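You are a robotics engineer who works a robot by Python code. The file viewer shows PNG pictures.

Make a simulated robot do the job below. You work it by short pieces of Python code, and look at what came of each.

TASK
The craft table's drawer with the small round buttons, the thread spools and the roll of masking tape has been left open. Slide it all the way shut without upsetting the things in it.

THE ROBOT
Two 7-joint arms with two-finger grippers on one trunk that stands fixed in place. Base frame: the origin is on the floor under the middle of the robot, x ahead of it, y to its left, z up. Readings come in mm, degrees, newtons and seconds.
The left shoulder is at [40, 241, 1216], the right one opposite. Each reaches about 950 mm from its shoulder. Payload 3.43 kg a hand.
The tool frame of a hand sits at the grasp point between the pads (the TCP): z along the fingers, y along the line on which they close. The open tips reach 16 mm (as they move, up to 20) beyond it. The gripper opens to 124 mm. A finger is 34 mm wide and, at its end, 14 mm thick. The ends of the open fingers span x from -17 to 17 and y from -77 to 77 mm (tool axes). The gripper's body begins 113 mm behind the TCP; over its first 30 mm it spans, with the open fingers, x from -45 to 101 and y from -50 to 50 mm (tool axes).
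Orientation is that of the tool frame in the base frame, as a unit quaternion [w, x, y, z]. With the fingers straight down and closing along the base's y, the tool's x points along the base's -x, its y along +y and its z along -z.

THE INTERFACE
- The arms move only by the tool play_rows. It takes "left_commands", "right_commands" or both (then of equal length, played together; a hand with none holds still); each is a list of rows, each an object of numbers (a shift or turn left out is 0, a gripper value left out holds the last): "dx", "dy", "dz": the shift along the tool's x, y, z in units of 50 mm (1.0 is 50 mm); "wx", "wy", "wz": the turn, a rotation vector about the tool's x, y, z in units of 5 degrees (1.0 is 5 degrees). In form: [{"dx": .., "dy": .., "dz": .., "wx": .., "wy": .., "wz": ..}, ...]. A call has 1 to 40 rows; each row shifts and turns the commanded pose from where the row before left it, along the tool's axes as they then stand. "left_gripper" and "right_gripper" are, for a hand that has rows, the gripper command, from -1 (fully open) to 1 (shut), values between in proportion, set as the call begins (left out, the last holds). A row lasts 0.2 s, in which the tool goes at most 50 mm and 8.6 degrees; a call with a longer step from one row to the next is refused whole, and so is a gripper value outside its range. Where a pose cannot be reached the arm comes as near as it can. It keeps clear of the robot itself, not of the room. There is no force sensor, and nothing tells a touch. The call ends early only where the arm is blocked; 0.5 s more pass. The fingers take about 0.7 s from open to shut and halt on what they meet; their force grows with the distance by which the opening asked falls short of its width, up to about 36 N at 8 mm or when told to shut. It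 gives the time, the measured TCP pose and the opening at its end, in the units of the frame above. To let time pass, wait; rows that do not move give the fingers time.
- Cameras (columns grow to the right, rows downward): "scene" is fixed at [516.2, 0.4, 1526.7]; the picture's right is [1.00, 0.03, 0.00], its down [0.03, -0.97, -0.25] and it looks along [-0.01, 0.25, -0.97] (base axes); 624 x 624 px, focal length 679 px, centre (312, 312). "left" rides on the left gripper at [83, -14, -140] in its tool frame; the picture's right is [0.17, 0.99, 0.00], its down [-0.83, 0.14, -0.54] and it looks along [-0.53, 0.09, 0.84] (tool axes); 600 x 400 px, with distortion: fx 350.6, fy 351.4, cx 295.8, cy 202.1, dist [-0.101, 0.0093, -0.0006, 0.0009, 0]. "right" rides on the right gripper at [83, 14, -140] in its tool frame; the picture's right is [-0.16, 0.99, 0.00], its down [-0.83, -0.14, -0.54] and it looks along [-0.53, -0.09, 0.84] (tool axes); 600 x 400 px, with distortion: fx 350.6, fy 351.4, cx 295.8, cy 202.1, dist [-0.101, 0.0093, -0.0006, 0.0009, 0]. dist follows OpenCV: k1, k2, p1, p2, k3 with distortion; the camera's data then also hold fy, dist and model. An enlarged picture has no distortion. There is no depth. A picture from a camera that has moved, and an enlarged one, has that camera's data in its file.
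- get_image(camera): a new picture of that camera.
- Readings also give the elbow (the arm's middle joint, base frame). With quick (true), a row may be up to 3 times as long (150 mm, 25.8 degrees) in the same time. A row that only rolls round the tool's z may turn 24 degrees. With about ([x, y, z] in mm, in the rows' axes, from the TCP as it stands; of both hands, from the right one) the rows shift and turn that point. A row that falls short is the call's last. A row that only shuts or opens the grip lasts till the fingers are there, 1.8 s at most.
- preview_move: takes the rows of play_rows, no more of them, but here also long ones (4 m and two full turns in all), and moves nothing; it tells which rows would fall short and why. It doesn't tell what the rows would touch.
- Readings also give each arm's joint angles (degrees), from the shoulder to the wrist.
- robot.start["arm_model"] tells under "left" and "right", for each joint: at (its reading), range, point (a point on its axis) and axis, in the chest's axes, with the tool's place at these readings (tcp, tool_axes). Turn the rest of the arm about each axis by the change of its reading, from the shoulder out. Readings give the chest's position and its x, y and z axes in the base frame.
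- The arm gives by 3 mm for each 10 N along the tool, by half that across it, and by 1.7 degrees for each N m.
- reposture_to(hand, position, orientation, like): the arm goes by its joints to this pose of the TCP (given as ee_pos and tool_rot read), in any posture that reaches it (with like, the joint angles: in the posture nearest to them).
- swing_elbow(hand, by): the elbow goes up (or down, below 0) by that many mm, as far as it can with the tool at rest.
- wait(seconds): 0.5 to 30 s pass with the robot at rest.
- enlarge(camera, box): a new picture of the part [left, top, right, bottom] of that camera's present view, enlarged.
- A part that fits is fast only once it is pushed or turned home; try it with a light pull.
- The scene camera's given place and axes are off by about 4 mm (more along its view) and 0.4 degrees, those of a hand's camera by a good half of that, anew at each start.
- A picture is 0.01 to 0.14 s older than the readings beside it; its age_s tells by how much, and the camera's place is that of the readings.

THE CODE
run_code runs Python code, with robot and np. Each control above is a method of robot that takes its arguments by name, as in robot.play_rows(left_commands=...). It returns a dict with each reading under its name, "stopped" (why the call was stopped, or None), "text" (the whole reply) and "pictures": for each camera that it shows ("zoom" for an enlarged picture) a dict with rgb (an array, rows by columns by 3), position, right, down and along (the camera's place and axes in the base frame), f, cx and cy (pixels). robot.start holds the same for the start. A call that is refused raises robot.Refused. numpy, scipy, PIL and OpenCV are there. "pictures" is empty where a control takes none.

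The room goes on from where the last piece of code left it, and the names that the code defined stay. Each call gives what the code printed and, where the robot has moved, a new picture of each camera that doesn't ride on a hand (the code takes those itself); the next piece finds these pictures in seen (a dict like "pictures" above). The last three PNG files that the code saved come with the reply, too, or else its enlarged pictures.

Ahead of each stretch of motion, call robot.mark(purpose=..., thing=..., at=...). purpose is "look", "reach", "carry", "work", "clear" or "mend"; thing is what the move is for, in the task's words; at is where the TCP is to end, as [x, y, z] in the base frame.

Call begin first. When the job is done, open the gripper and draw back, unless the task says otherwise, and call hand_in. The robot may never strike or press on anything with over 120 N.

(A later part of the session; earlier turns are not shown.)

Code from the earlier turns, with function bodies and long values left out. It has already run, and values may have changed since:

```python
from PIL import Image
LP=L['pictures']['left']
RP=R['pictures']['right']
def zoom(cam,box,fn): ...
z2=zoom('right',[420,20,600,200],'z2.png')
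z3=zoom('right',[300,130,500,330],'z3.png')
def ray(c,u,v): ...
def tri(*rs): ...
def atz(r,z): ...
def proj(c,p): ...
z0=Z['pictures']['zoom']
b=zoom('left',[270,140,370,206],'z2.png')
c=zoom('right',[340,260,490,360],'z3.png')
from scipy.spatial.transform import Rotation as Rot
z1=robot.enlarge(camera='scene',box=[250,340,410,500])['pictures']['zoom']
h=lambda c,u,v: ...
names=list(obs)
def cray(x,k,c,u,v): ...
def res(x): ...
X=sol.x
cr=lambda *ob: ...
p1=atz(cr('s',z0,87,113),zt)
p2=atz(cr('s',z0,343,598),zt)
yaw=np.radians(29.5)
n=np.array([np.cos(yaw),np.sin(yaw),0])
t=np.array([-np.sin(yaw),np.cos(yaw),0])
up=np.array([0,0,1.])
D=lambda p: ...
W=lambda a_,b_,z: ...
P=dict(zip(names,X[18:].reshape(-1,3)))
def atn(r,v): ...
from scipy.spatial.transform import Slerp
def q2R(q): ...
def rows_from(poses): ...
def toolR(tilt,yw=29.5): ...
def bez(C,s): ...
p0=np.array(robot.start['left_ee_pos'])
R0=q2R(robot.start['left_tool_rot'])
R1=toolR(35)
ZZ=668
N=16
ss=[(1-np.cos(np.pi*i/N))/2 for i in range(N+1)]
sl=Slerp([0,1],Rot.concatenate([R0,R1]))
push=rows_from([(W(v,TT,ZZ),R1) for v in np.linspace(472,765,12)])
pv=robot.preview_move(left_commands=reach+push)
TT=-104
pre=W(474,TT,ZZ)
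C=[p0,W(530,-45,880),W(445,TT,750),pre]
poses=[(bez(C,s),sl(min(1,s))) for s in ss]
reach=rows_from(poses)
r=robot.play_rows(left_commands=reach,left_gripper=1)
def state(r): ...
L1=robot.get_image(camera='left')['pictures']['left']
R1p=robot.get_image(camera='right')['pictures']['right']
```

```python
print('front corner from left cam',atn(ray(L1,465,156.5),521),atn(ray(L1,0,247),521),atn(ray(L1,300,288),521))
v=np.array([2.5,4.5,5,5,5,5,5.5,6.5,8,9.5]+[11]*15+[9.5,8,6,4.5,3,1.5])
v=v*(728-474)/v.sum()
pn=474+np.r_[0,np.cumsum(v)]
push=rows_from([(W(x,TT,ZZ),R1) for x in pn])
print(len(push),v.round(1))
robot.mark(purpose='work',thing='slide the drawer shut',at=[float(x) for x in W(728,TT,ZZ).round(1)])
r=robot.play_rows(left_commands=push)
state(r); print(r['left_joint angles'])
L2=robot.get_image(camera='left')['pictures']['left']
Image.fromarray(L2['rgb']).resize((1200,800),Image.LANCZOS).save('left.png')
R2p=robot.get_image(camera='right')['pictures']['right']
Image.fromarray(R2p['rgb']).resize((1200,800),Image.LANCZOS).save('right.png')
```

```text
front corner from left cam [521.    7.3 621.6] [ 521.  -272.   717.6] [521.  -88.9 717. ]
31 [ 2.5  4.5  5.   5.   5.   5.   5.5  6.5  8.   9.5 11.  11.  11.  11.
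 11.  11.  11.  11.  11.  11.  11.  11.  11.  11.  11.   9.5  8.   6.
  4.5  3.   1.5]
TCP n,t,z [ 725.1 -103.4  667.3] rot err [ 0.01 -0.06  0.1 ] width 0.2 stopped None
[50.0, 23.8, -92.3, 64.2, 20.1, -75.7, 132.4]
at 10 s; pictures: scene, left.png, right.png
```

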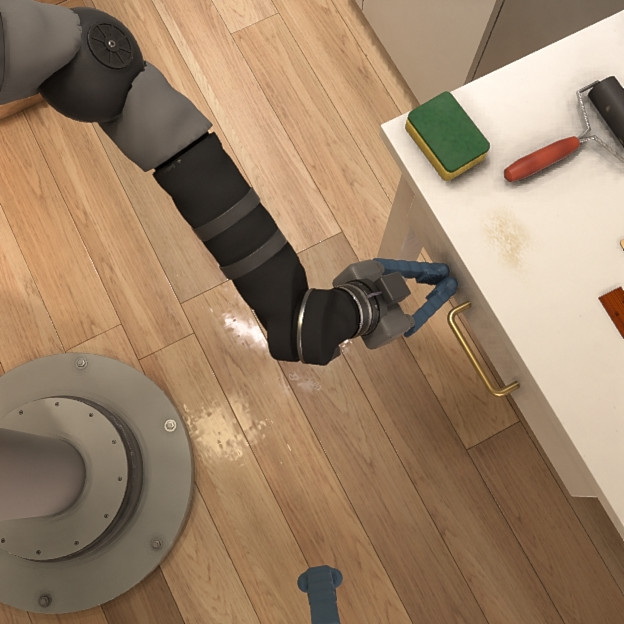

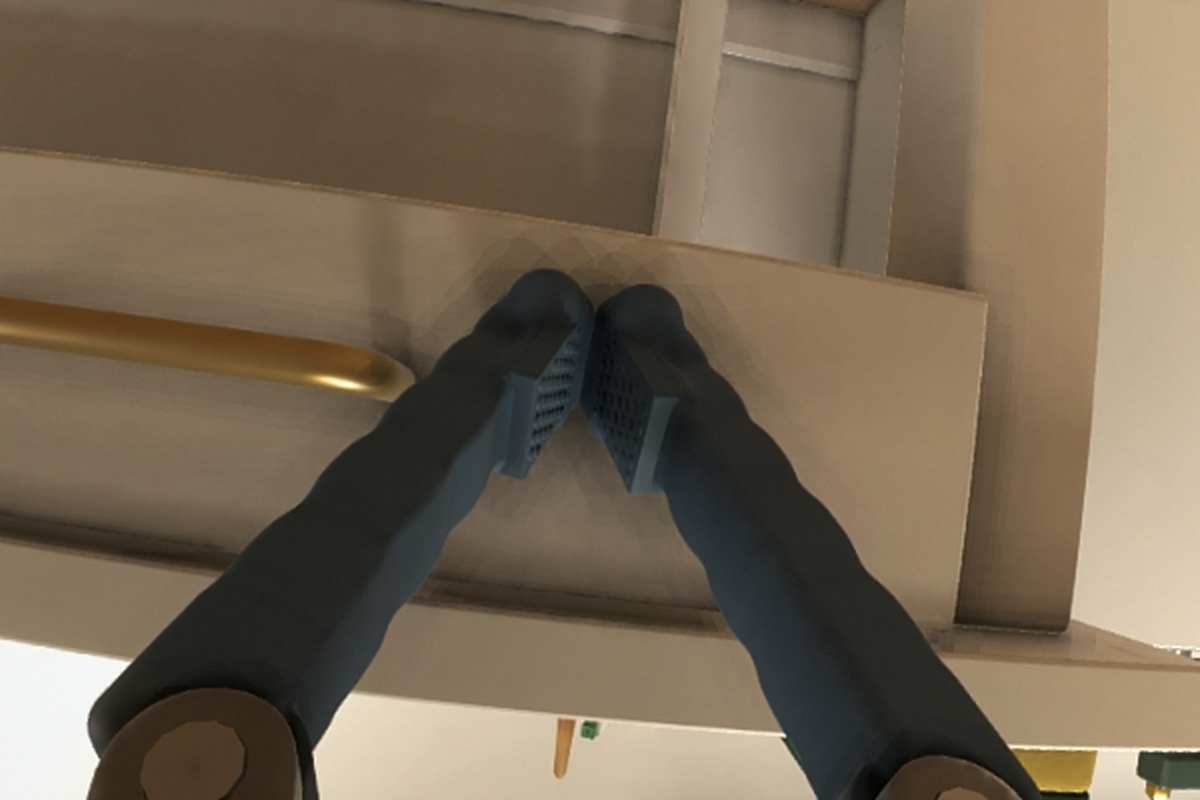

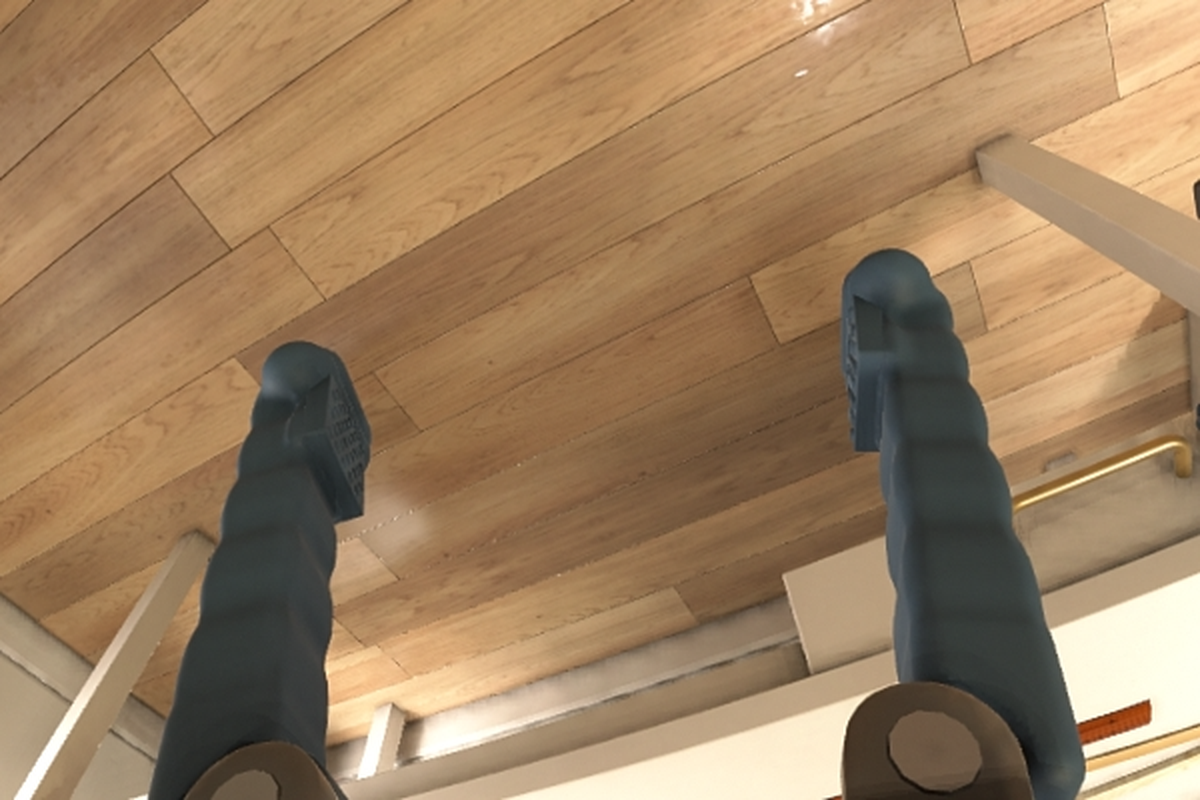

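```python
c2=zoom('right',[340,260,490,360],'z3.png')
b2=zoom('left',[410,120,600,360],'z2.png')
s2=zoom('scene',[380,180,540,410],'z1.png')
for nm in ('z2','z3'):
    im=Image.open(nm+'.png'); im.resize((im.width*2,im.height*2),Image.LANCZOS).save(nm+'.png')
```

```text
z3.png (396, 600, 3) {'position': array([ 459.9, -159.4, 1005.9]), 'right': array([-0.0168,  0.9999, -0.001 ]), 'down': array([0.8411, 0.0148, 0.5408]), 'along': array([ 0.5407,  0.0082, -0.8412]), 'f': 1277.3, 'cx': -154.3, 'cy': -211.3, 'age_s': 0.026}
z2.png (396, 600, 3) {'position': array([548.8, 175. , 678.2]), 'right': array([-0.5662,  0.8132, -0.1349]), 'down': array([-0.0377,  0.138 ,  0.9897]), 'along': array([ 0.8234,  0.5654, -0.0475]), 'f': 521.5, 'cx': 81.0, 'cy': 133.1, 'age_s': 0.017}
z1.png (624, 624, 3) {'position': array([5.1620e+02, 4.0000e-01, 1.5267e+03]), 'right': array([0.9996, 0.0292, 0.    ]), 'down': array([ 0.0283, -0.9679, -0.2497]), 'along': array([-0.0073,  0.2495, -0.9683]), 'f': 1843.1, 'cx': -89.5, 'cy': 358.1, 'age_s': 0.038}
at 10 s; pictures: z1.png, z2.png, z3.png
```

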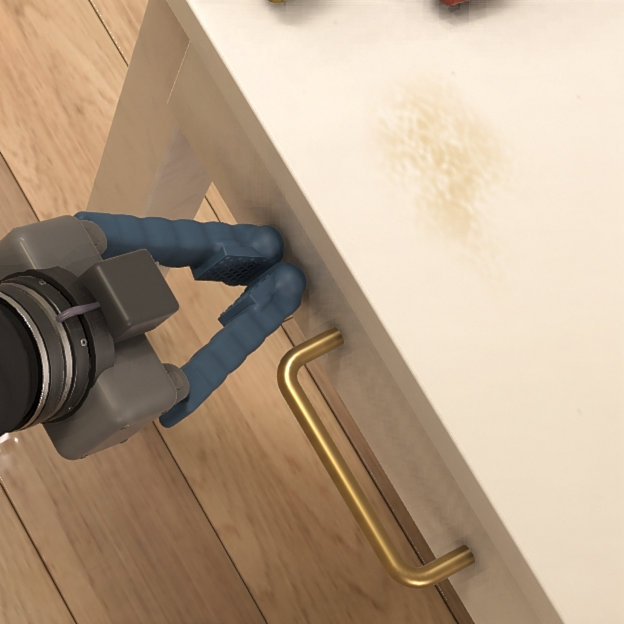

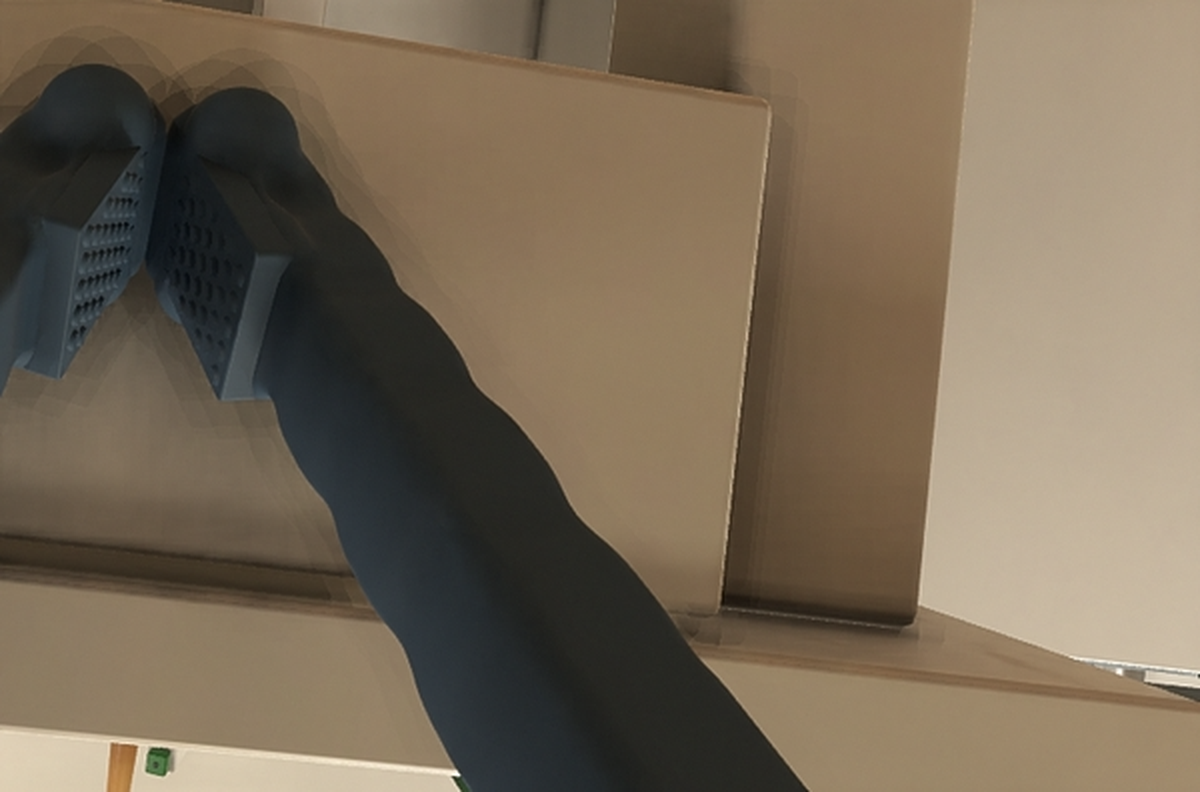

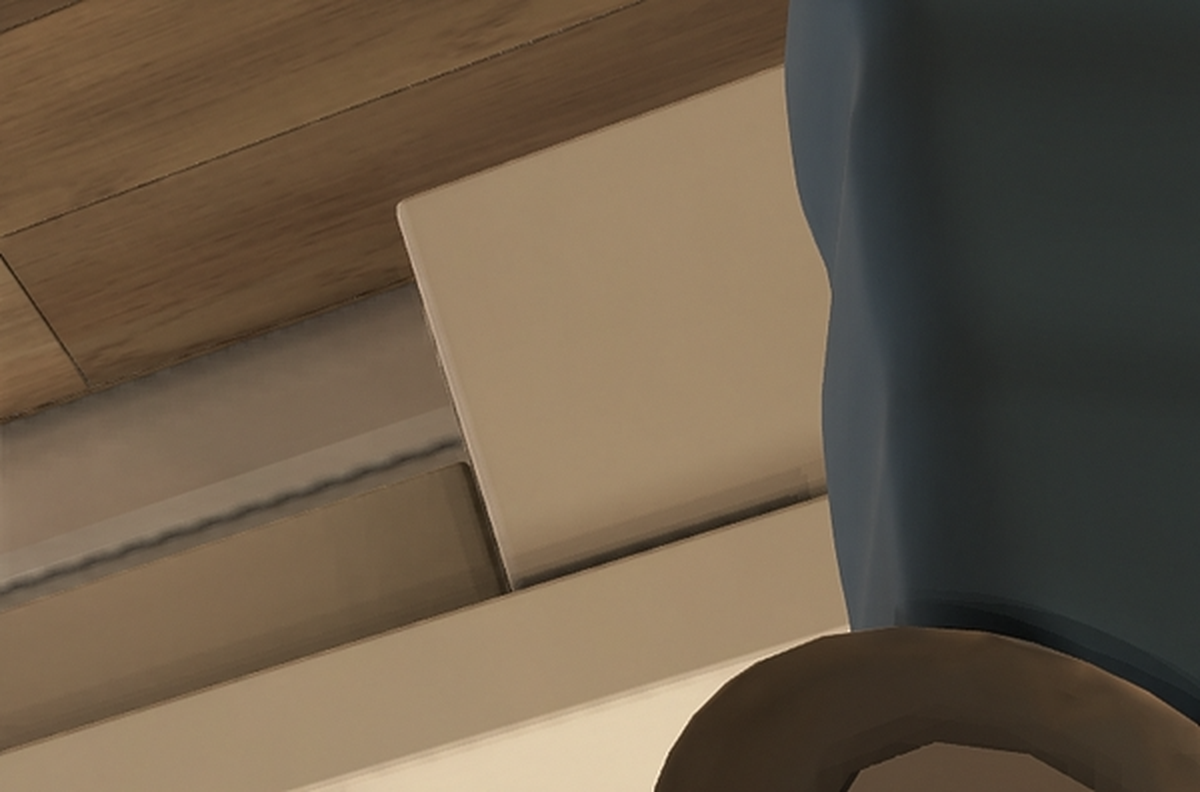

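```python
print('posts now',D(atz(cr('s',s2,339,335),674.7)),D(atz(cr('s',s2,469,555),674.7)))
print('bar now',D(atz(cr('s',s2,305,415),674.7)),D(atz(cr('s',s2,385,550),674.7)))
print('front bottom right corner',D(atz(cr('r',*h(c2,396,204)),627.3)))
print('housing bottom right corner', D(atz(cr('r',*h(c,423,305)),627.3)),D(atz(cr('r',*h(c,423,305)),622)))
print('left corner by left cam (same z)',D(atz(ray(*h(b2,771,96)),621.6)))
def att(r,v):
    o,d=r; return D(o+d*(v-o@t)/(d@t))
print('left corner by left cam (same t)',att(ray(*h(b2,771,96)),7.3),att(ray(*h(b2,720,610)),7.3))
print('leg outer edge', att(ray(*h(b2,915,625)),67.2),att(ray(*h(b2,972,2)),67.2), 'inner', att(ray(*h(b2,745,20)),12.6))
print('leg top on underside', [D(atz(ray(*h(b2,912,626)),zz)) for zz in (718,720,722)])
print('table lower edge',atn(ray(*h(b2,700,648)),737.5),'upper',atn(ray(*h(b2,200,750)),737.5))
# leg outer edge from two left-cam places
for pic,uv in ((L1,(420,10)),(L1,(410,140)),(L2,(553,20)),(L2,(537,300))):
    o,d=ray(pic,*uv); print(D(o),(d@t)/(d@n), [atn((o,d),x)[1] for x in (765,770,775)])
```

```text
posts now [ 742.7 -150.2  674.7] [ 741.9 -269.7  674.7]
bar now [ 708.1 -176.6  674.7] [ 708.4 -249.5  674.7]
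front bottom right corner [ 745.  -424.7  627.3]
housing bottom right corner [ 777.1 -430.1  627.3] [ 783.4 -431.1  622. ]
left corner by left cam (same z) [747.8   8.  621.6]
left corner by left cam (same t) [746.8   7.3 621.9] [745.4   7.3 717.4]
leg outer edge [769.5  67.2 721. ] [770.9  67.2 587. ] inner [765.5  12.6 601.3]
leg top on underside [array([754. ,  52.7, 718. ]), array([763.6,  61.3, 720. ]), array([773.1,  69.8, 722. ])]
table lower edge [737.5  -1.  722.5] upper [737.5 -85.7 748.3]
[ 310.7 -116.9  676.3] 0.3980747254813323 [np.float64(64.0), np.float64(66.0), np.float64(67.9)]
[ 310.7 -116.9  676.3] 0.4058292564270961 [np.float64(67.5), np.float64(69.5), np.float64(71.5)]
[ 563.8 -117.9  678.2] 0.8873270405311329 [np.float64(60.6), np.float64(65.0), np.float64(69.5)]
[ 563.8 -117.9  678.2] 0.9037050496906511 [np.float64(63.9), np.float64(68.4), np.float64(72.9)]
at 10 s; pictures: none, as the robot has not moved
```

```python
v=np.array([1.5,3,3.5,3.5,3,2.5,2,1.5,1.2,0.8]); print(v.sum())
pn=728+np.r_[0,np.cumsum(v)]
robot.mark(purpose='work',thing='slide the drawer all the way shut',at=[float(x) for x in W(pn[-1],TT,ZZ).round(1)])
r=robot.play_rows(left_commands=rows_from([(W(x,TT,ZZ),R1) for x in pn]))
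state(r); print('commanded',pn[-1])
c3=zoom('right',[340,260,490,360],'z3.png')
b3=zoom('left',[410,120,600,360],'z2.png')
s3=zoom('scene',[380,180,540,410],'z1.png')
for nm in ('z2','z3'):
    im=Image.open(nm+'.png'); im.resize((im.width*2,im.height*2),Image.LANCZOS).save(nm+'.png')
```

```text
22.5
TCP n,t,z [ 742.5 -103.   666.9] rot err [-0.05 -0.1  -0.02] width 0.2 stopped None
commanded 750.5
z3.png (396, 600, 3) {'position': array([ 460.5, -159.1, 1005.3]), 'right': array([-1.480e-02,  9.999e-01, -9.000e-04]), 'down': array([0.8421, 0.013 , 0.5391]), 'along': array([ 0.5391,  0.0072, -0.8422]), 'f': 1277.3, 'cx': -154.3, 'cy': -211.3, 'age_s': 0.026}
z2.png (396, 600, 3) {'position': array([562.3, 181.2, 678. ]), 'right': array([-0.5674,  0.8122, -0.1361]), 'down': array([-0.0392,  0.1384,  0.9896]), 'along': array([ 0.8226,  0.5668, -0.0468]), 'f': 521.5, 'cx': 81.0, 'cy': 133.1, 'age_s': 0.018}
z1.png (624, 624, 3) {'position': array([5.1620e+02, 4.0000e-01, 1.5267e+03]), 'right': array([0.9996, 0.0292, 0.    ]), 'down': array([ 0.0283, -0.9679, -0.2497]), 'along': array([-0.0073,  0.2495, -0.9683]), 'f': 1843.1, 'cx': -89.5, 'cy': 358.1, 'age_s': 0.072}
at 12 s; pictures: scene, z1.png, z2.png, z3.png
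```

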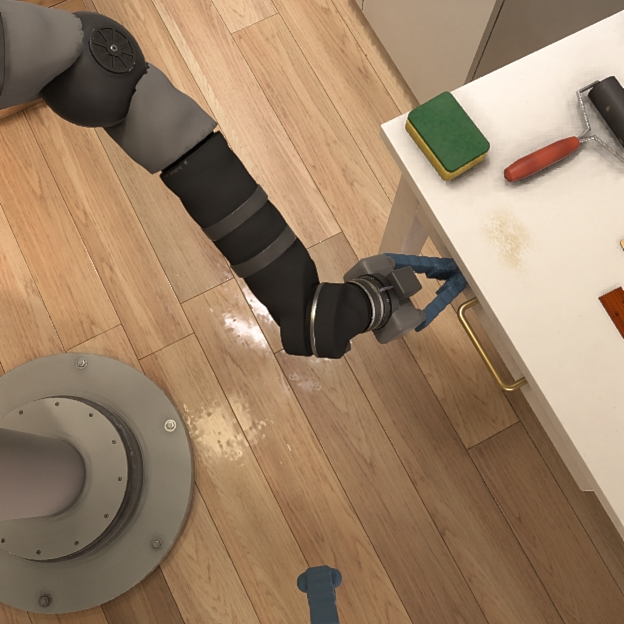

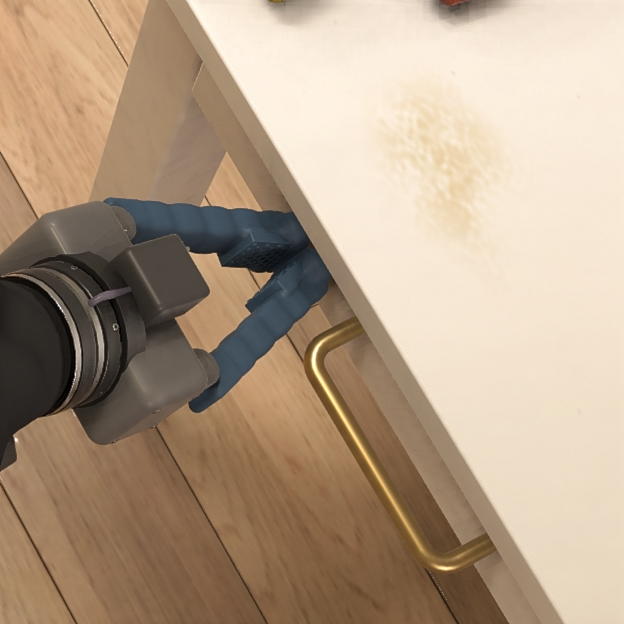

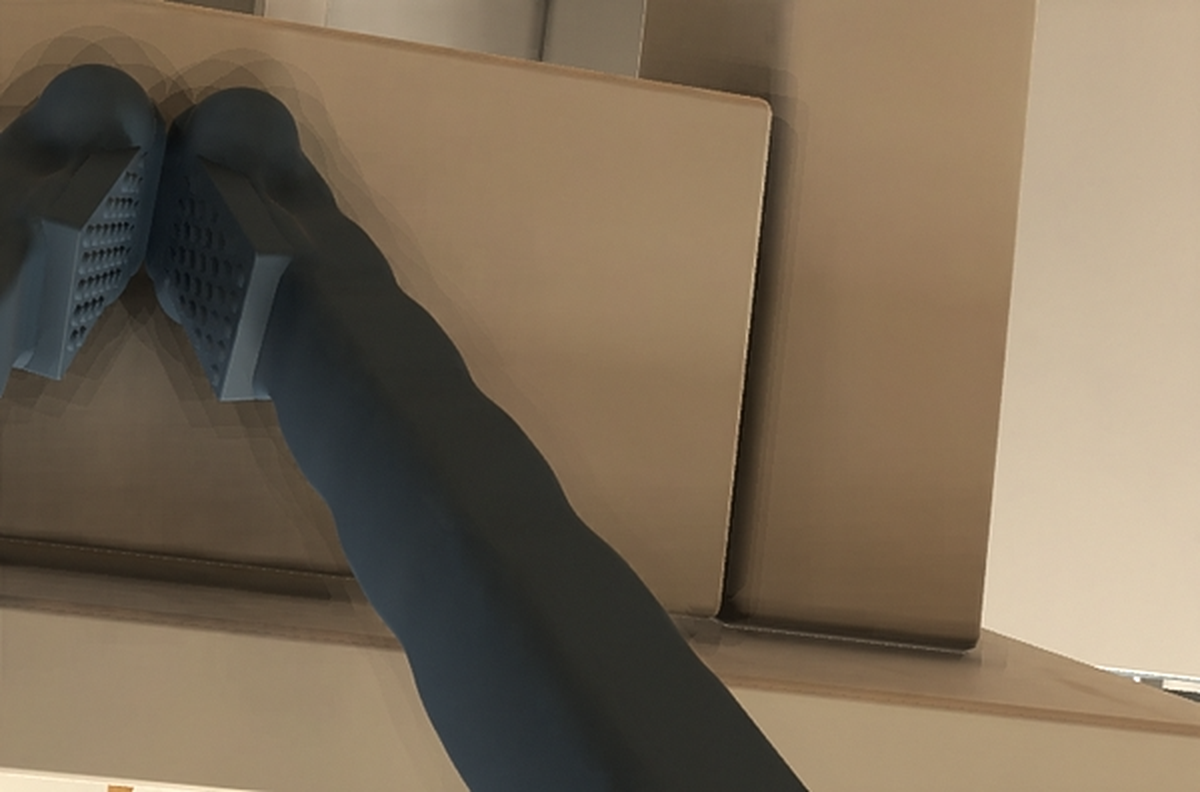

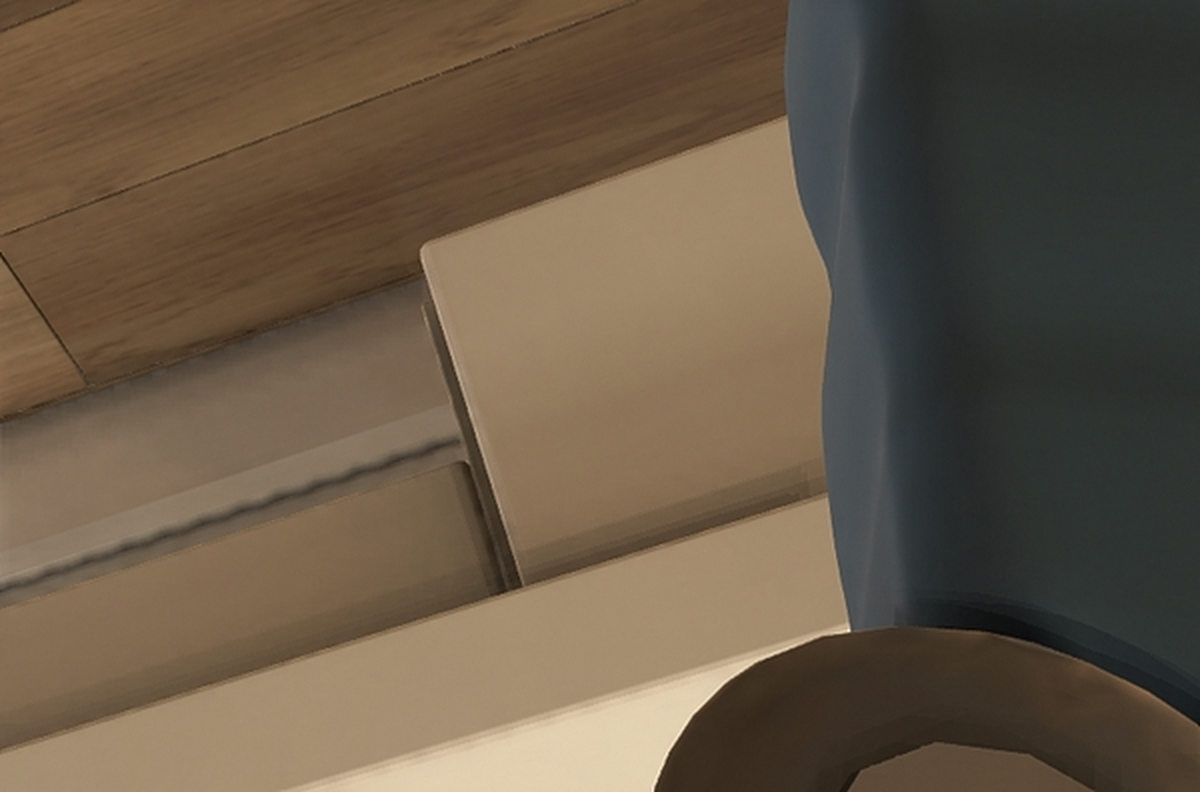

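```python
s4=zoom('scene',[540,440,624,524],'z1.png')
c4=zoom('right',[375,275,450,345],'z2.png')
b4=zoom('left',[440,270,560,350],'z3.png')
for nm in ('z1','z2','z3'):
    im=Image.open(nm+'.png'); im.resize((im.width*2,im.height*2),Image.LANCZOS).save(nm+'.png')
print('bar now',D(atz(cr('s',s3,332,408),674.7)),D(atz(cr('s',s3,412,540),674.7)))
```

```text
z1.png (624, 624, 3) {'position': array([5.1620e+02, 4.0000e-01, 1.5267e+03]), 'right': array([0.9996, 0.0292, 0.    ]), 'down': array([ 0.0283, -0.9679, -0.2497]), 'along': array([-0.0073,  0.2495, -0.9683]), 'f': 5046.6, 'cx': -1693.7, 'cy': -950.9, 'age_s': 0.072}
z2.png (396, 600, 3) {'position': array([ 460.5, -159.1, 1005.3]), 'right': array([-1.480e-02,  9.999e-01, -9.000e-04]), 'down': array([0.8421, 0.013 , 0.5391]), 'along': array([ 0.5391,  0.0072, -0.8422]), 'f': 1858.0, 'cx': -335.8, 'cy': -389.5, 'age_s': 0.026}
z3.png (396, 600, 3) {'position': array([562.3, 181.2, 678. ]), 'right': array([-0.5674,  0.8122, -0.1361]), 'down': array([-0.0392,  0.1384,  0.9896]), 'along': array([ 0.8226,  0.5668, -0.0468]), 'f': 1503.8, 'cx': -631.5, 'cy': -295.4, 'age_s': 0.018}
bar now [ 721.3 -179.6  674.7] [ 722.  -251.3  674.7]
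at 12 s; pictures: z1.png, z2.png, z3.png
```

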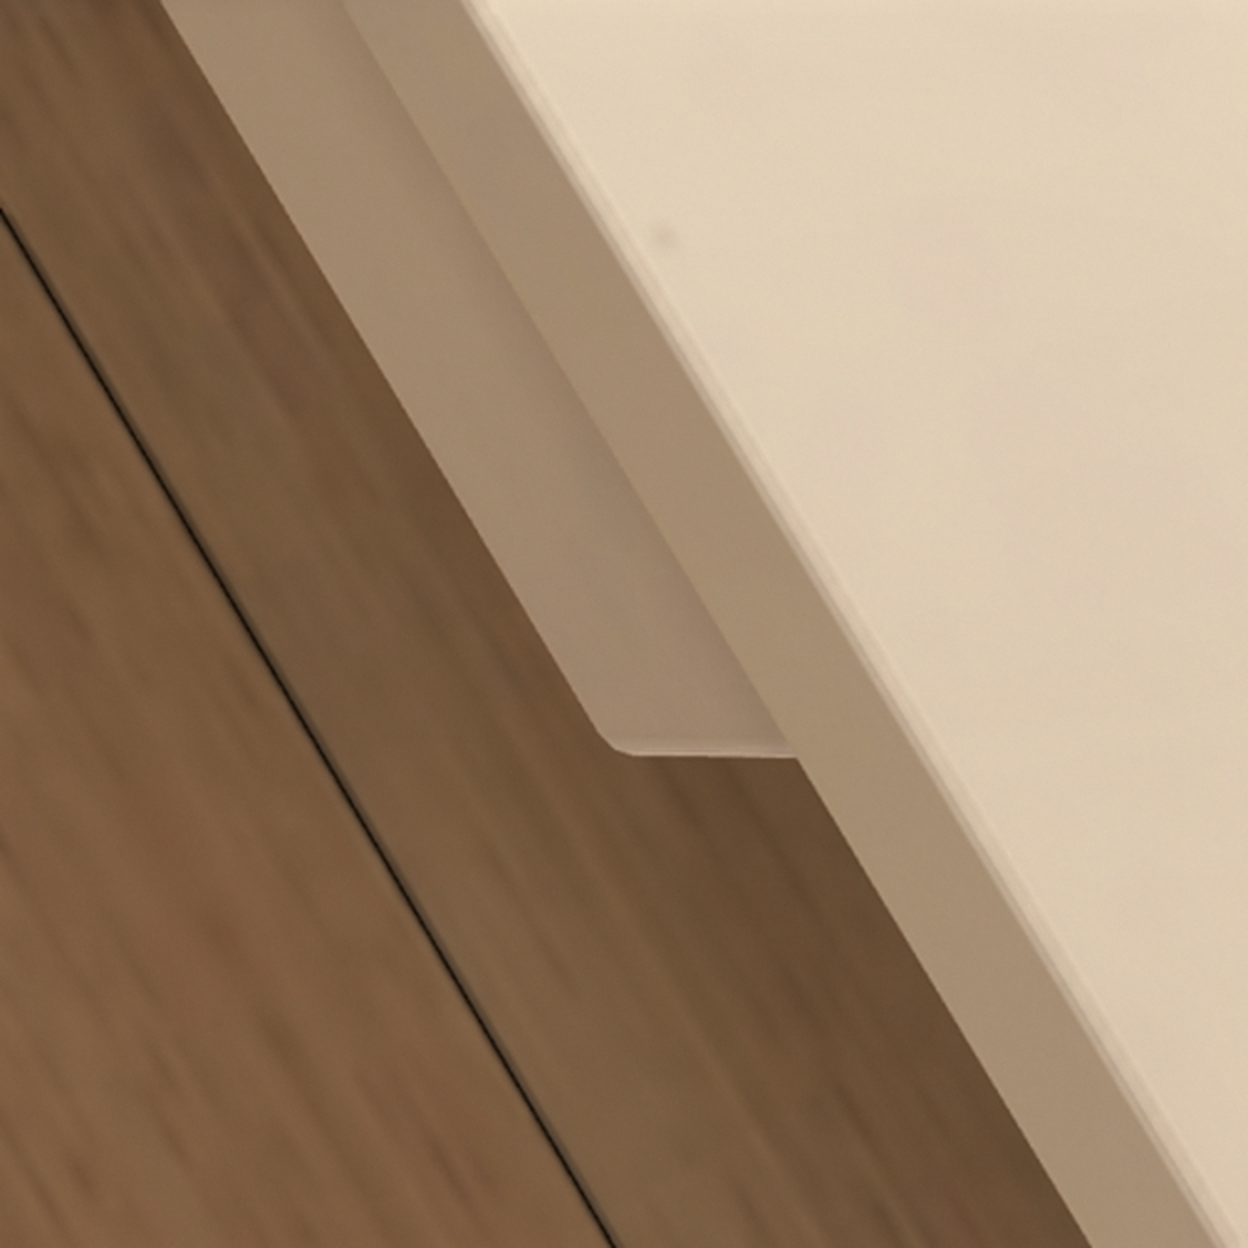

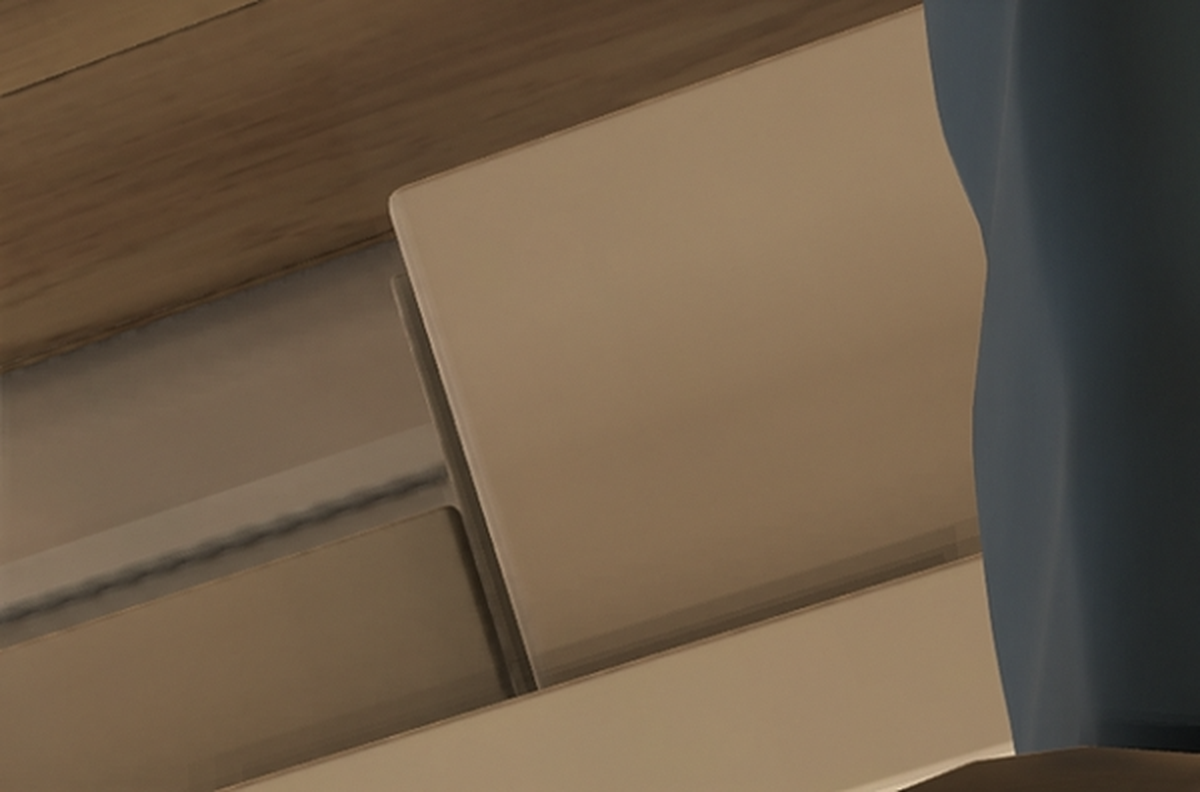

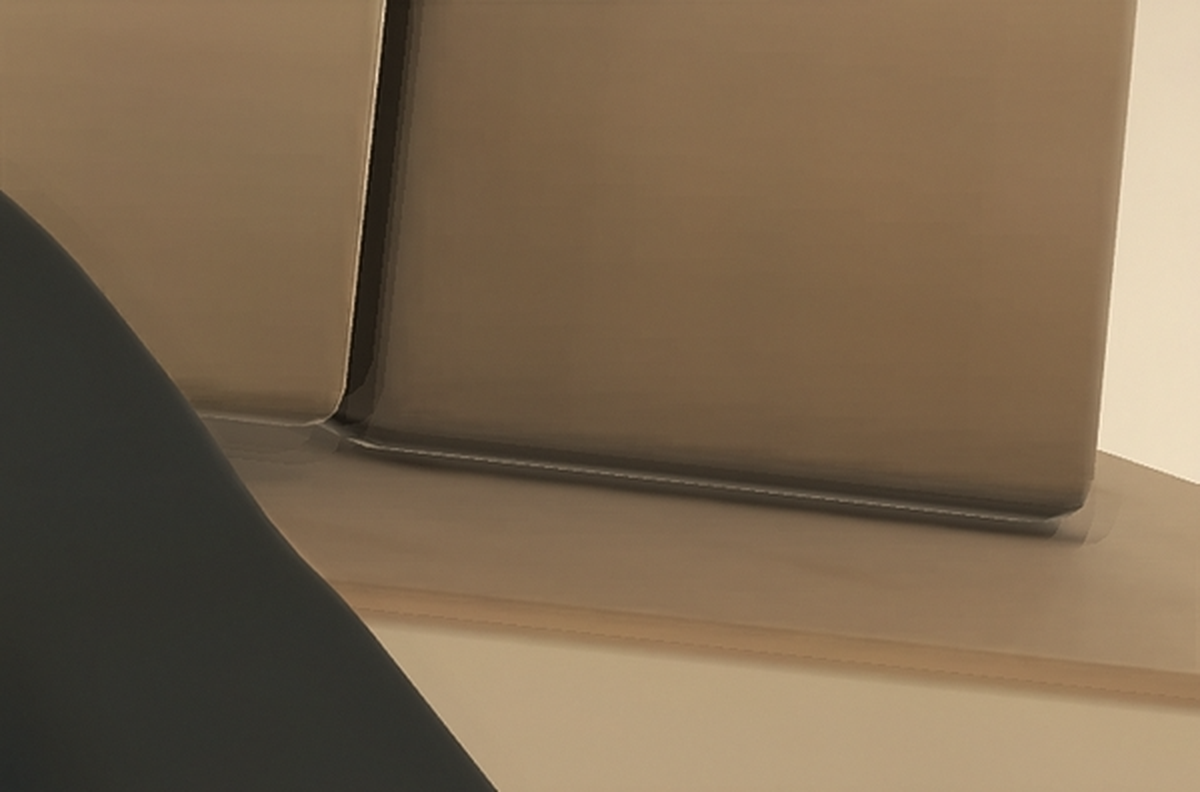

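```python
for nm,uv in (('front before',(397,203)),('front now',(421,245)),('housing',(422,305))):
    print(nm,[D(atz(cr('r',*h(c,*uv)),zz)) for zz in (622,627.3)])
print('scene front corner now',D(atz(cr('s',*h(s4,620,755)),622)))
print('tri front corner now',D(tri(cr('s',*h(s4,620,755)),cr('r',*h(c,421,245)))[0]))
print('board thickness',D(atz(cr('s',z1,528,624),717))[0],D(atz(cr('s',z1,590,624),717))[0],D(atz(cr('s',z1,198,0),717))[0],D(atz(cr('s',z1,259,0),717))[0])
# bar position by colour, before / after
def barn(z):
    im=z['rgb'].astype(float); out=[]
    ts=np.linspace(-245,-180,30); ns=np.arange(690,740,0.25)
    cam=dict(z); Rc=Rot.from_rotvec(np.radians(X[3:6])); cam['position']=z['position']+X[:3]
    for k in('right','down','along'): cam[k]=Rc.apply(z[k])
    prof=[]
    for x in ns:
        uv=np.array([proj(cam,W(x,y,674.7)) for y in ts]).round().astype(int)
        px=im[uv[:,1],uv[:,0]]; prof.append(((px[:,1]-px[:,2])/px.sum(1)).mean())
    prof=np.array(prof); m=prof>(prof.max()+np.median(prof))/2
    return ns[m].min(),ns[m].max()
print('bar',barn(s2),barn(s3))
print('left cam: leg edge then/now',att(ray(*h(b2,945,300)),67.2),att(ray(*h(b3,1009,300)),67.2),'front',att(ray(*h(b2,750,300)),7.3),att(ray(*h(b3,751,300)),7.3))
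```

```text
front before [array([ 750.6, -425. ,  622. ]), array([ 744.8, -424.2,  627.3])]
front now [array([ 765.3, -424.9,  622. ]), array([ 759.2, -424.1,  627.3])]
housing [array([ 783.3, -431.2,  622. ]), array([ 777. , -430.3,  627.3])]
scene front corner now [ 760.1 -426.5  622. ]
tri front corner now [ 757.8 -424.6  628.7]
board thickness 520.9 537.1 521.1 537.9
bar (np.float64(703.75), np.float64(720.75)) (np.float64(718.75), np.float64(727.75))
left cam: leg edge then/now [770.1  67.2 652.2] [770.5  67.2 651.9] front [746.5   7.3 660.5] [762.2   7.3 660.2]
at 12 s; pictures: none, as the robot has not moved
```

```python
end=W(590,-80,745)
robot.mark(purpose='clear',thing='the shut drawer',at=[float(x) for x in end.round(1)])
pn=750.5-np.r_[0,np.cumsum([5,12,19,22,17,8])]
r=robot.play_rows(left_commands=rows_from([(W(x,TT,ZZ),R1) for x in pn]))
p,_=state(r)
if r['stopped'] is None and p@n<680:
    a0=W(pn[-1],TT,ZZ); C=[a0,W(620,-100,680),end]; N=7
    r=robot.play_rows(left_commands=rows_from([(bez(C,(1-np.cos(np.pi*i/N))/2),R1) for i in range(N+1)]),left_gripper=-1)
    state(r)
c5=zoom('right',[340,260,490,360],'z3.png')
s5=zoom('scene',[380,180,540,410],'z1.png')
L5=robot.get_image(camera='left')['pictures']['left']
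Image.fromarray(L5['rgb']).rotate(180).resize((1200,800),Image.LANCZOS).save('left.png')
im=Image.open('z3.png'); im.resize((im.width*2,im.height*2),Image.LANCZOS).save('z3.png')
print('bar',barn(s3),barn(s5))
```

```text
TCP n,t,z [ 666.8 -103.2  667.1] rot err [0.09 0.07 0.07] width 0.2 stopped None
TCP n,t,z [589.2 -79.2 742.8] rot err [0.03 0.18 0.25] width 124.0 stopped None
z3.png (396, 600, 3) {'position': array([ 460.4, -158.5, 1005.8]), 'right': array([-1.490e-02,  9.999e-01, -2.000e-04]), 'down': array([0.8416, 0.0126, 0.5399]), 'along': array([ 0.5399,  0.0079, -0.8417]), 'f': 1277.3, 'cx': -154.3, 'cy': -211.3, 'age_s': 0.027}
z1.png (624, 624, 3) {'position': array([5.1620e+02, 4.0000e-01, 1.5267e+03]), 'right': array([0.9996, 0.0292, 0.    ]), 'down': array([ 0.0283, -0.9679, -0.2497]), 'along': array([-0.0073,  0.2495, -0.9683]), 'f': 1843.1, 'cx': -89.5, 'cy': 358.1, 'age_s': 0.039}
bar (np.float64(718.75), np.float64(727.75)) (np.float64(718.75), np.float64(727.75))
at 16 s; pictures: scene, z1.png, left.png, z3.png
```

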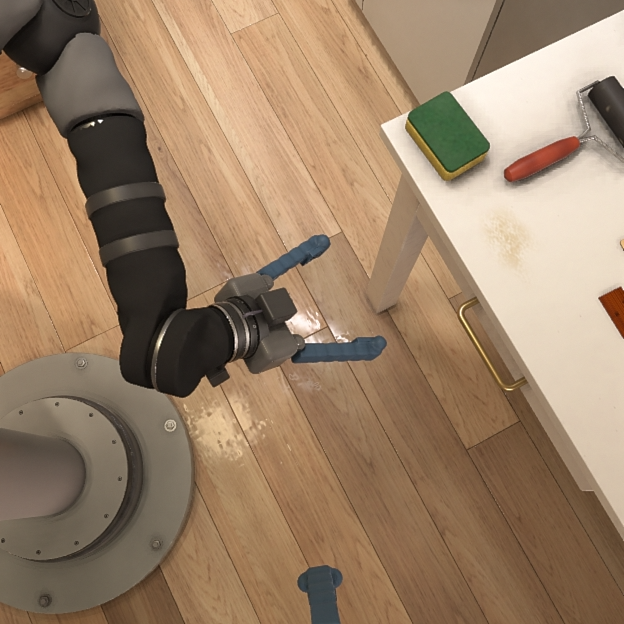

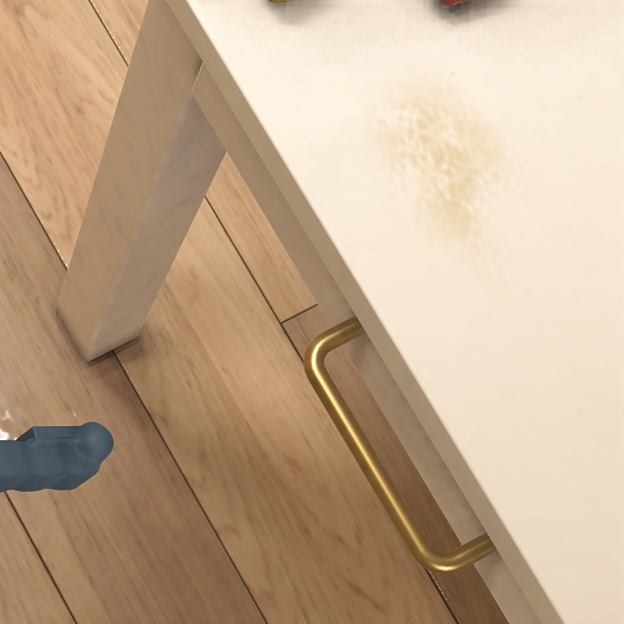

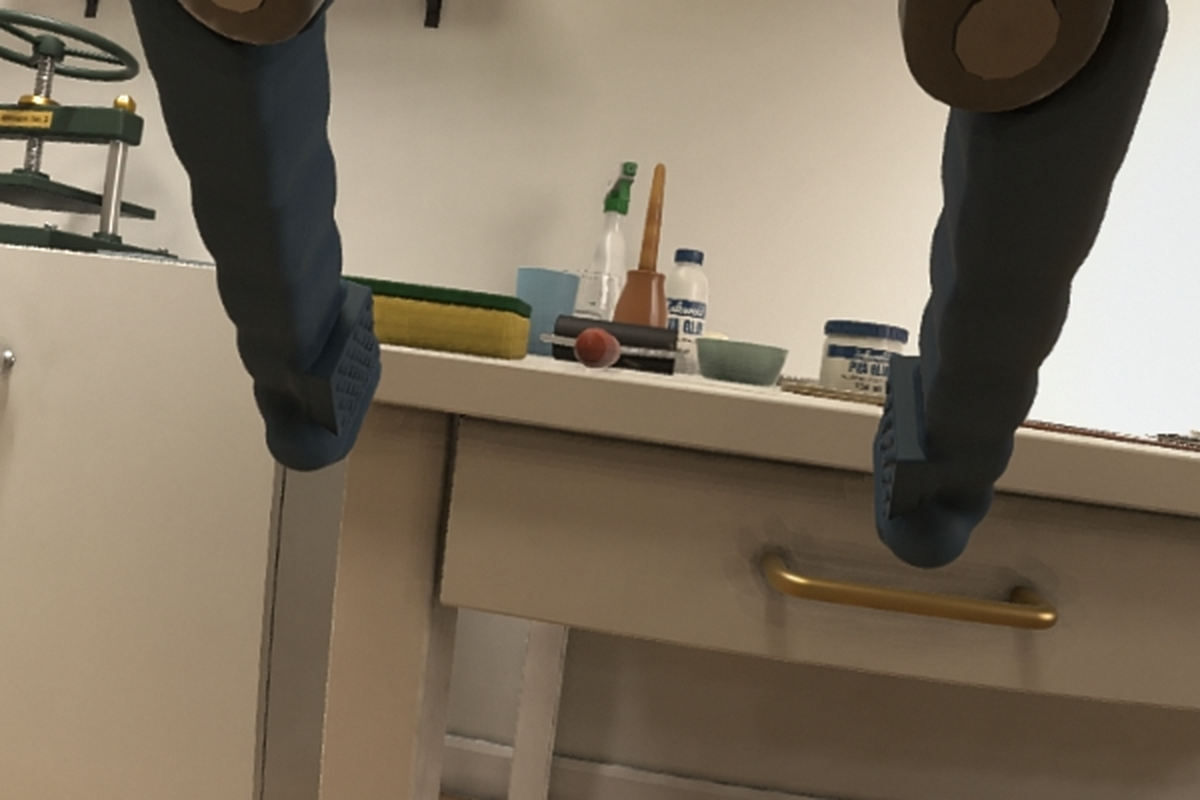

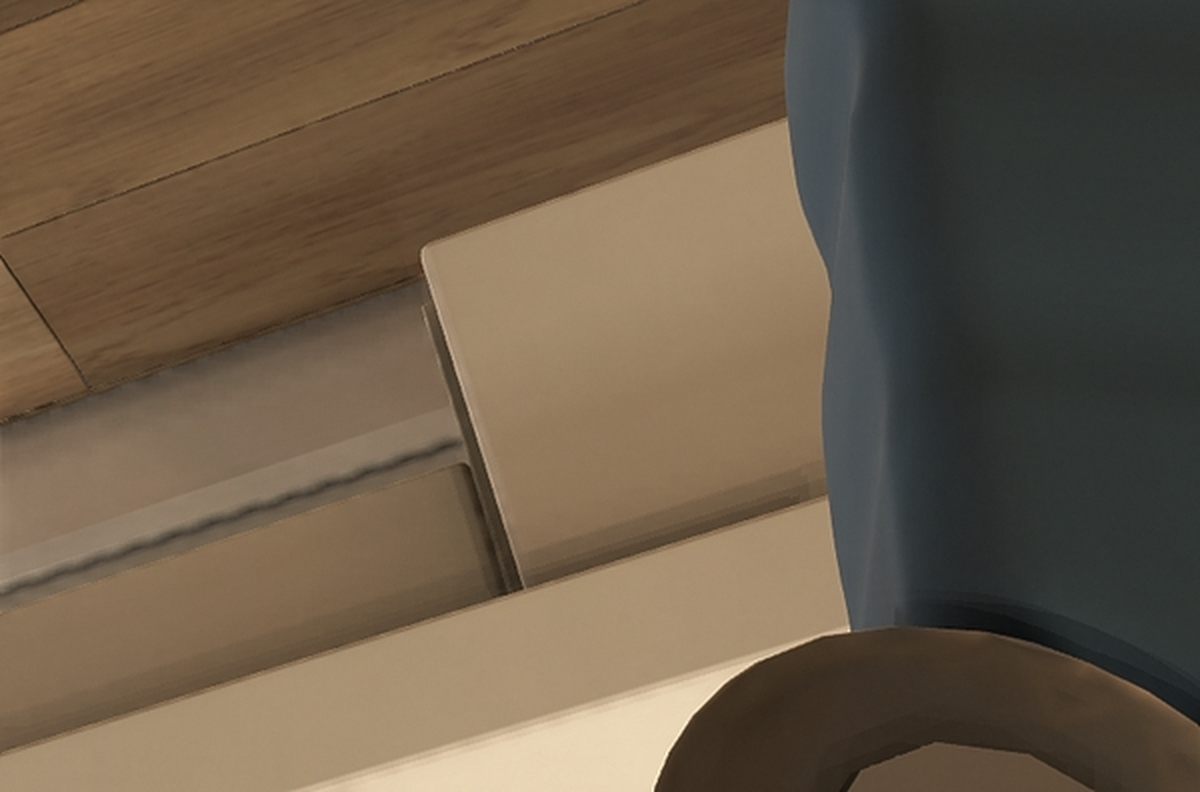

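Request:
hand_in()

```text
Handed in.
```

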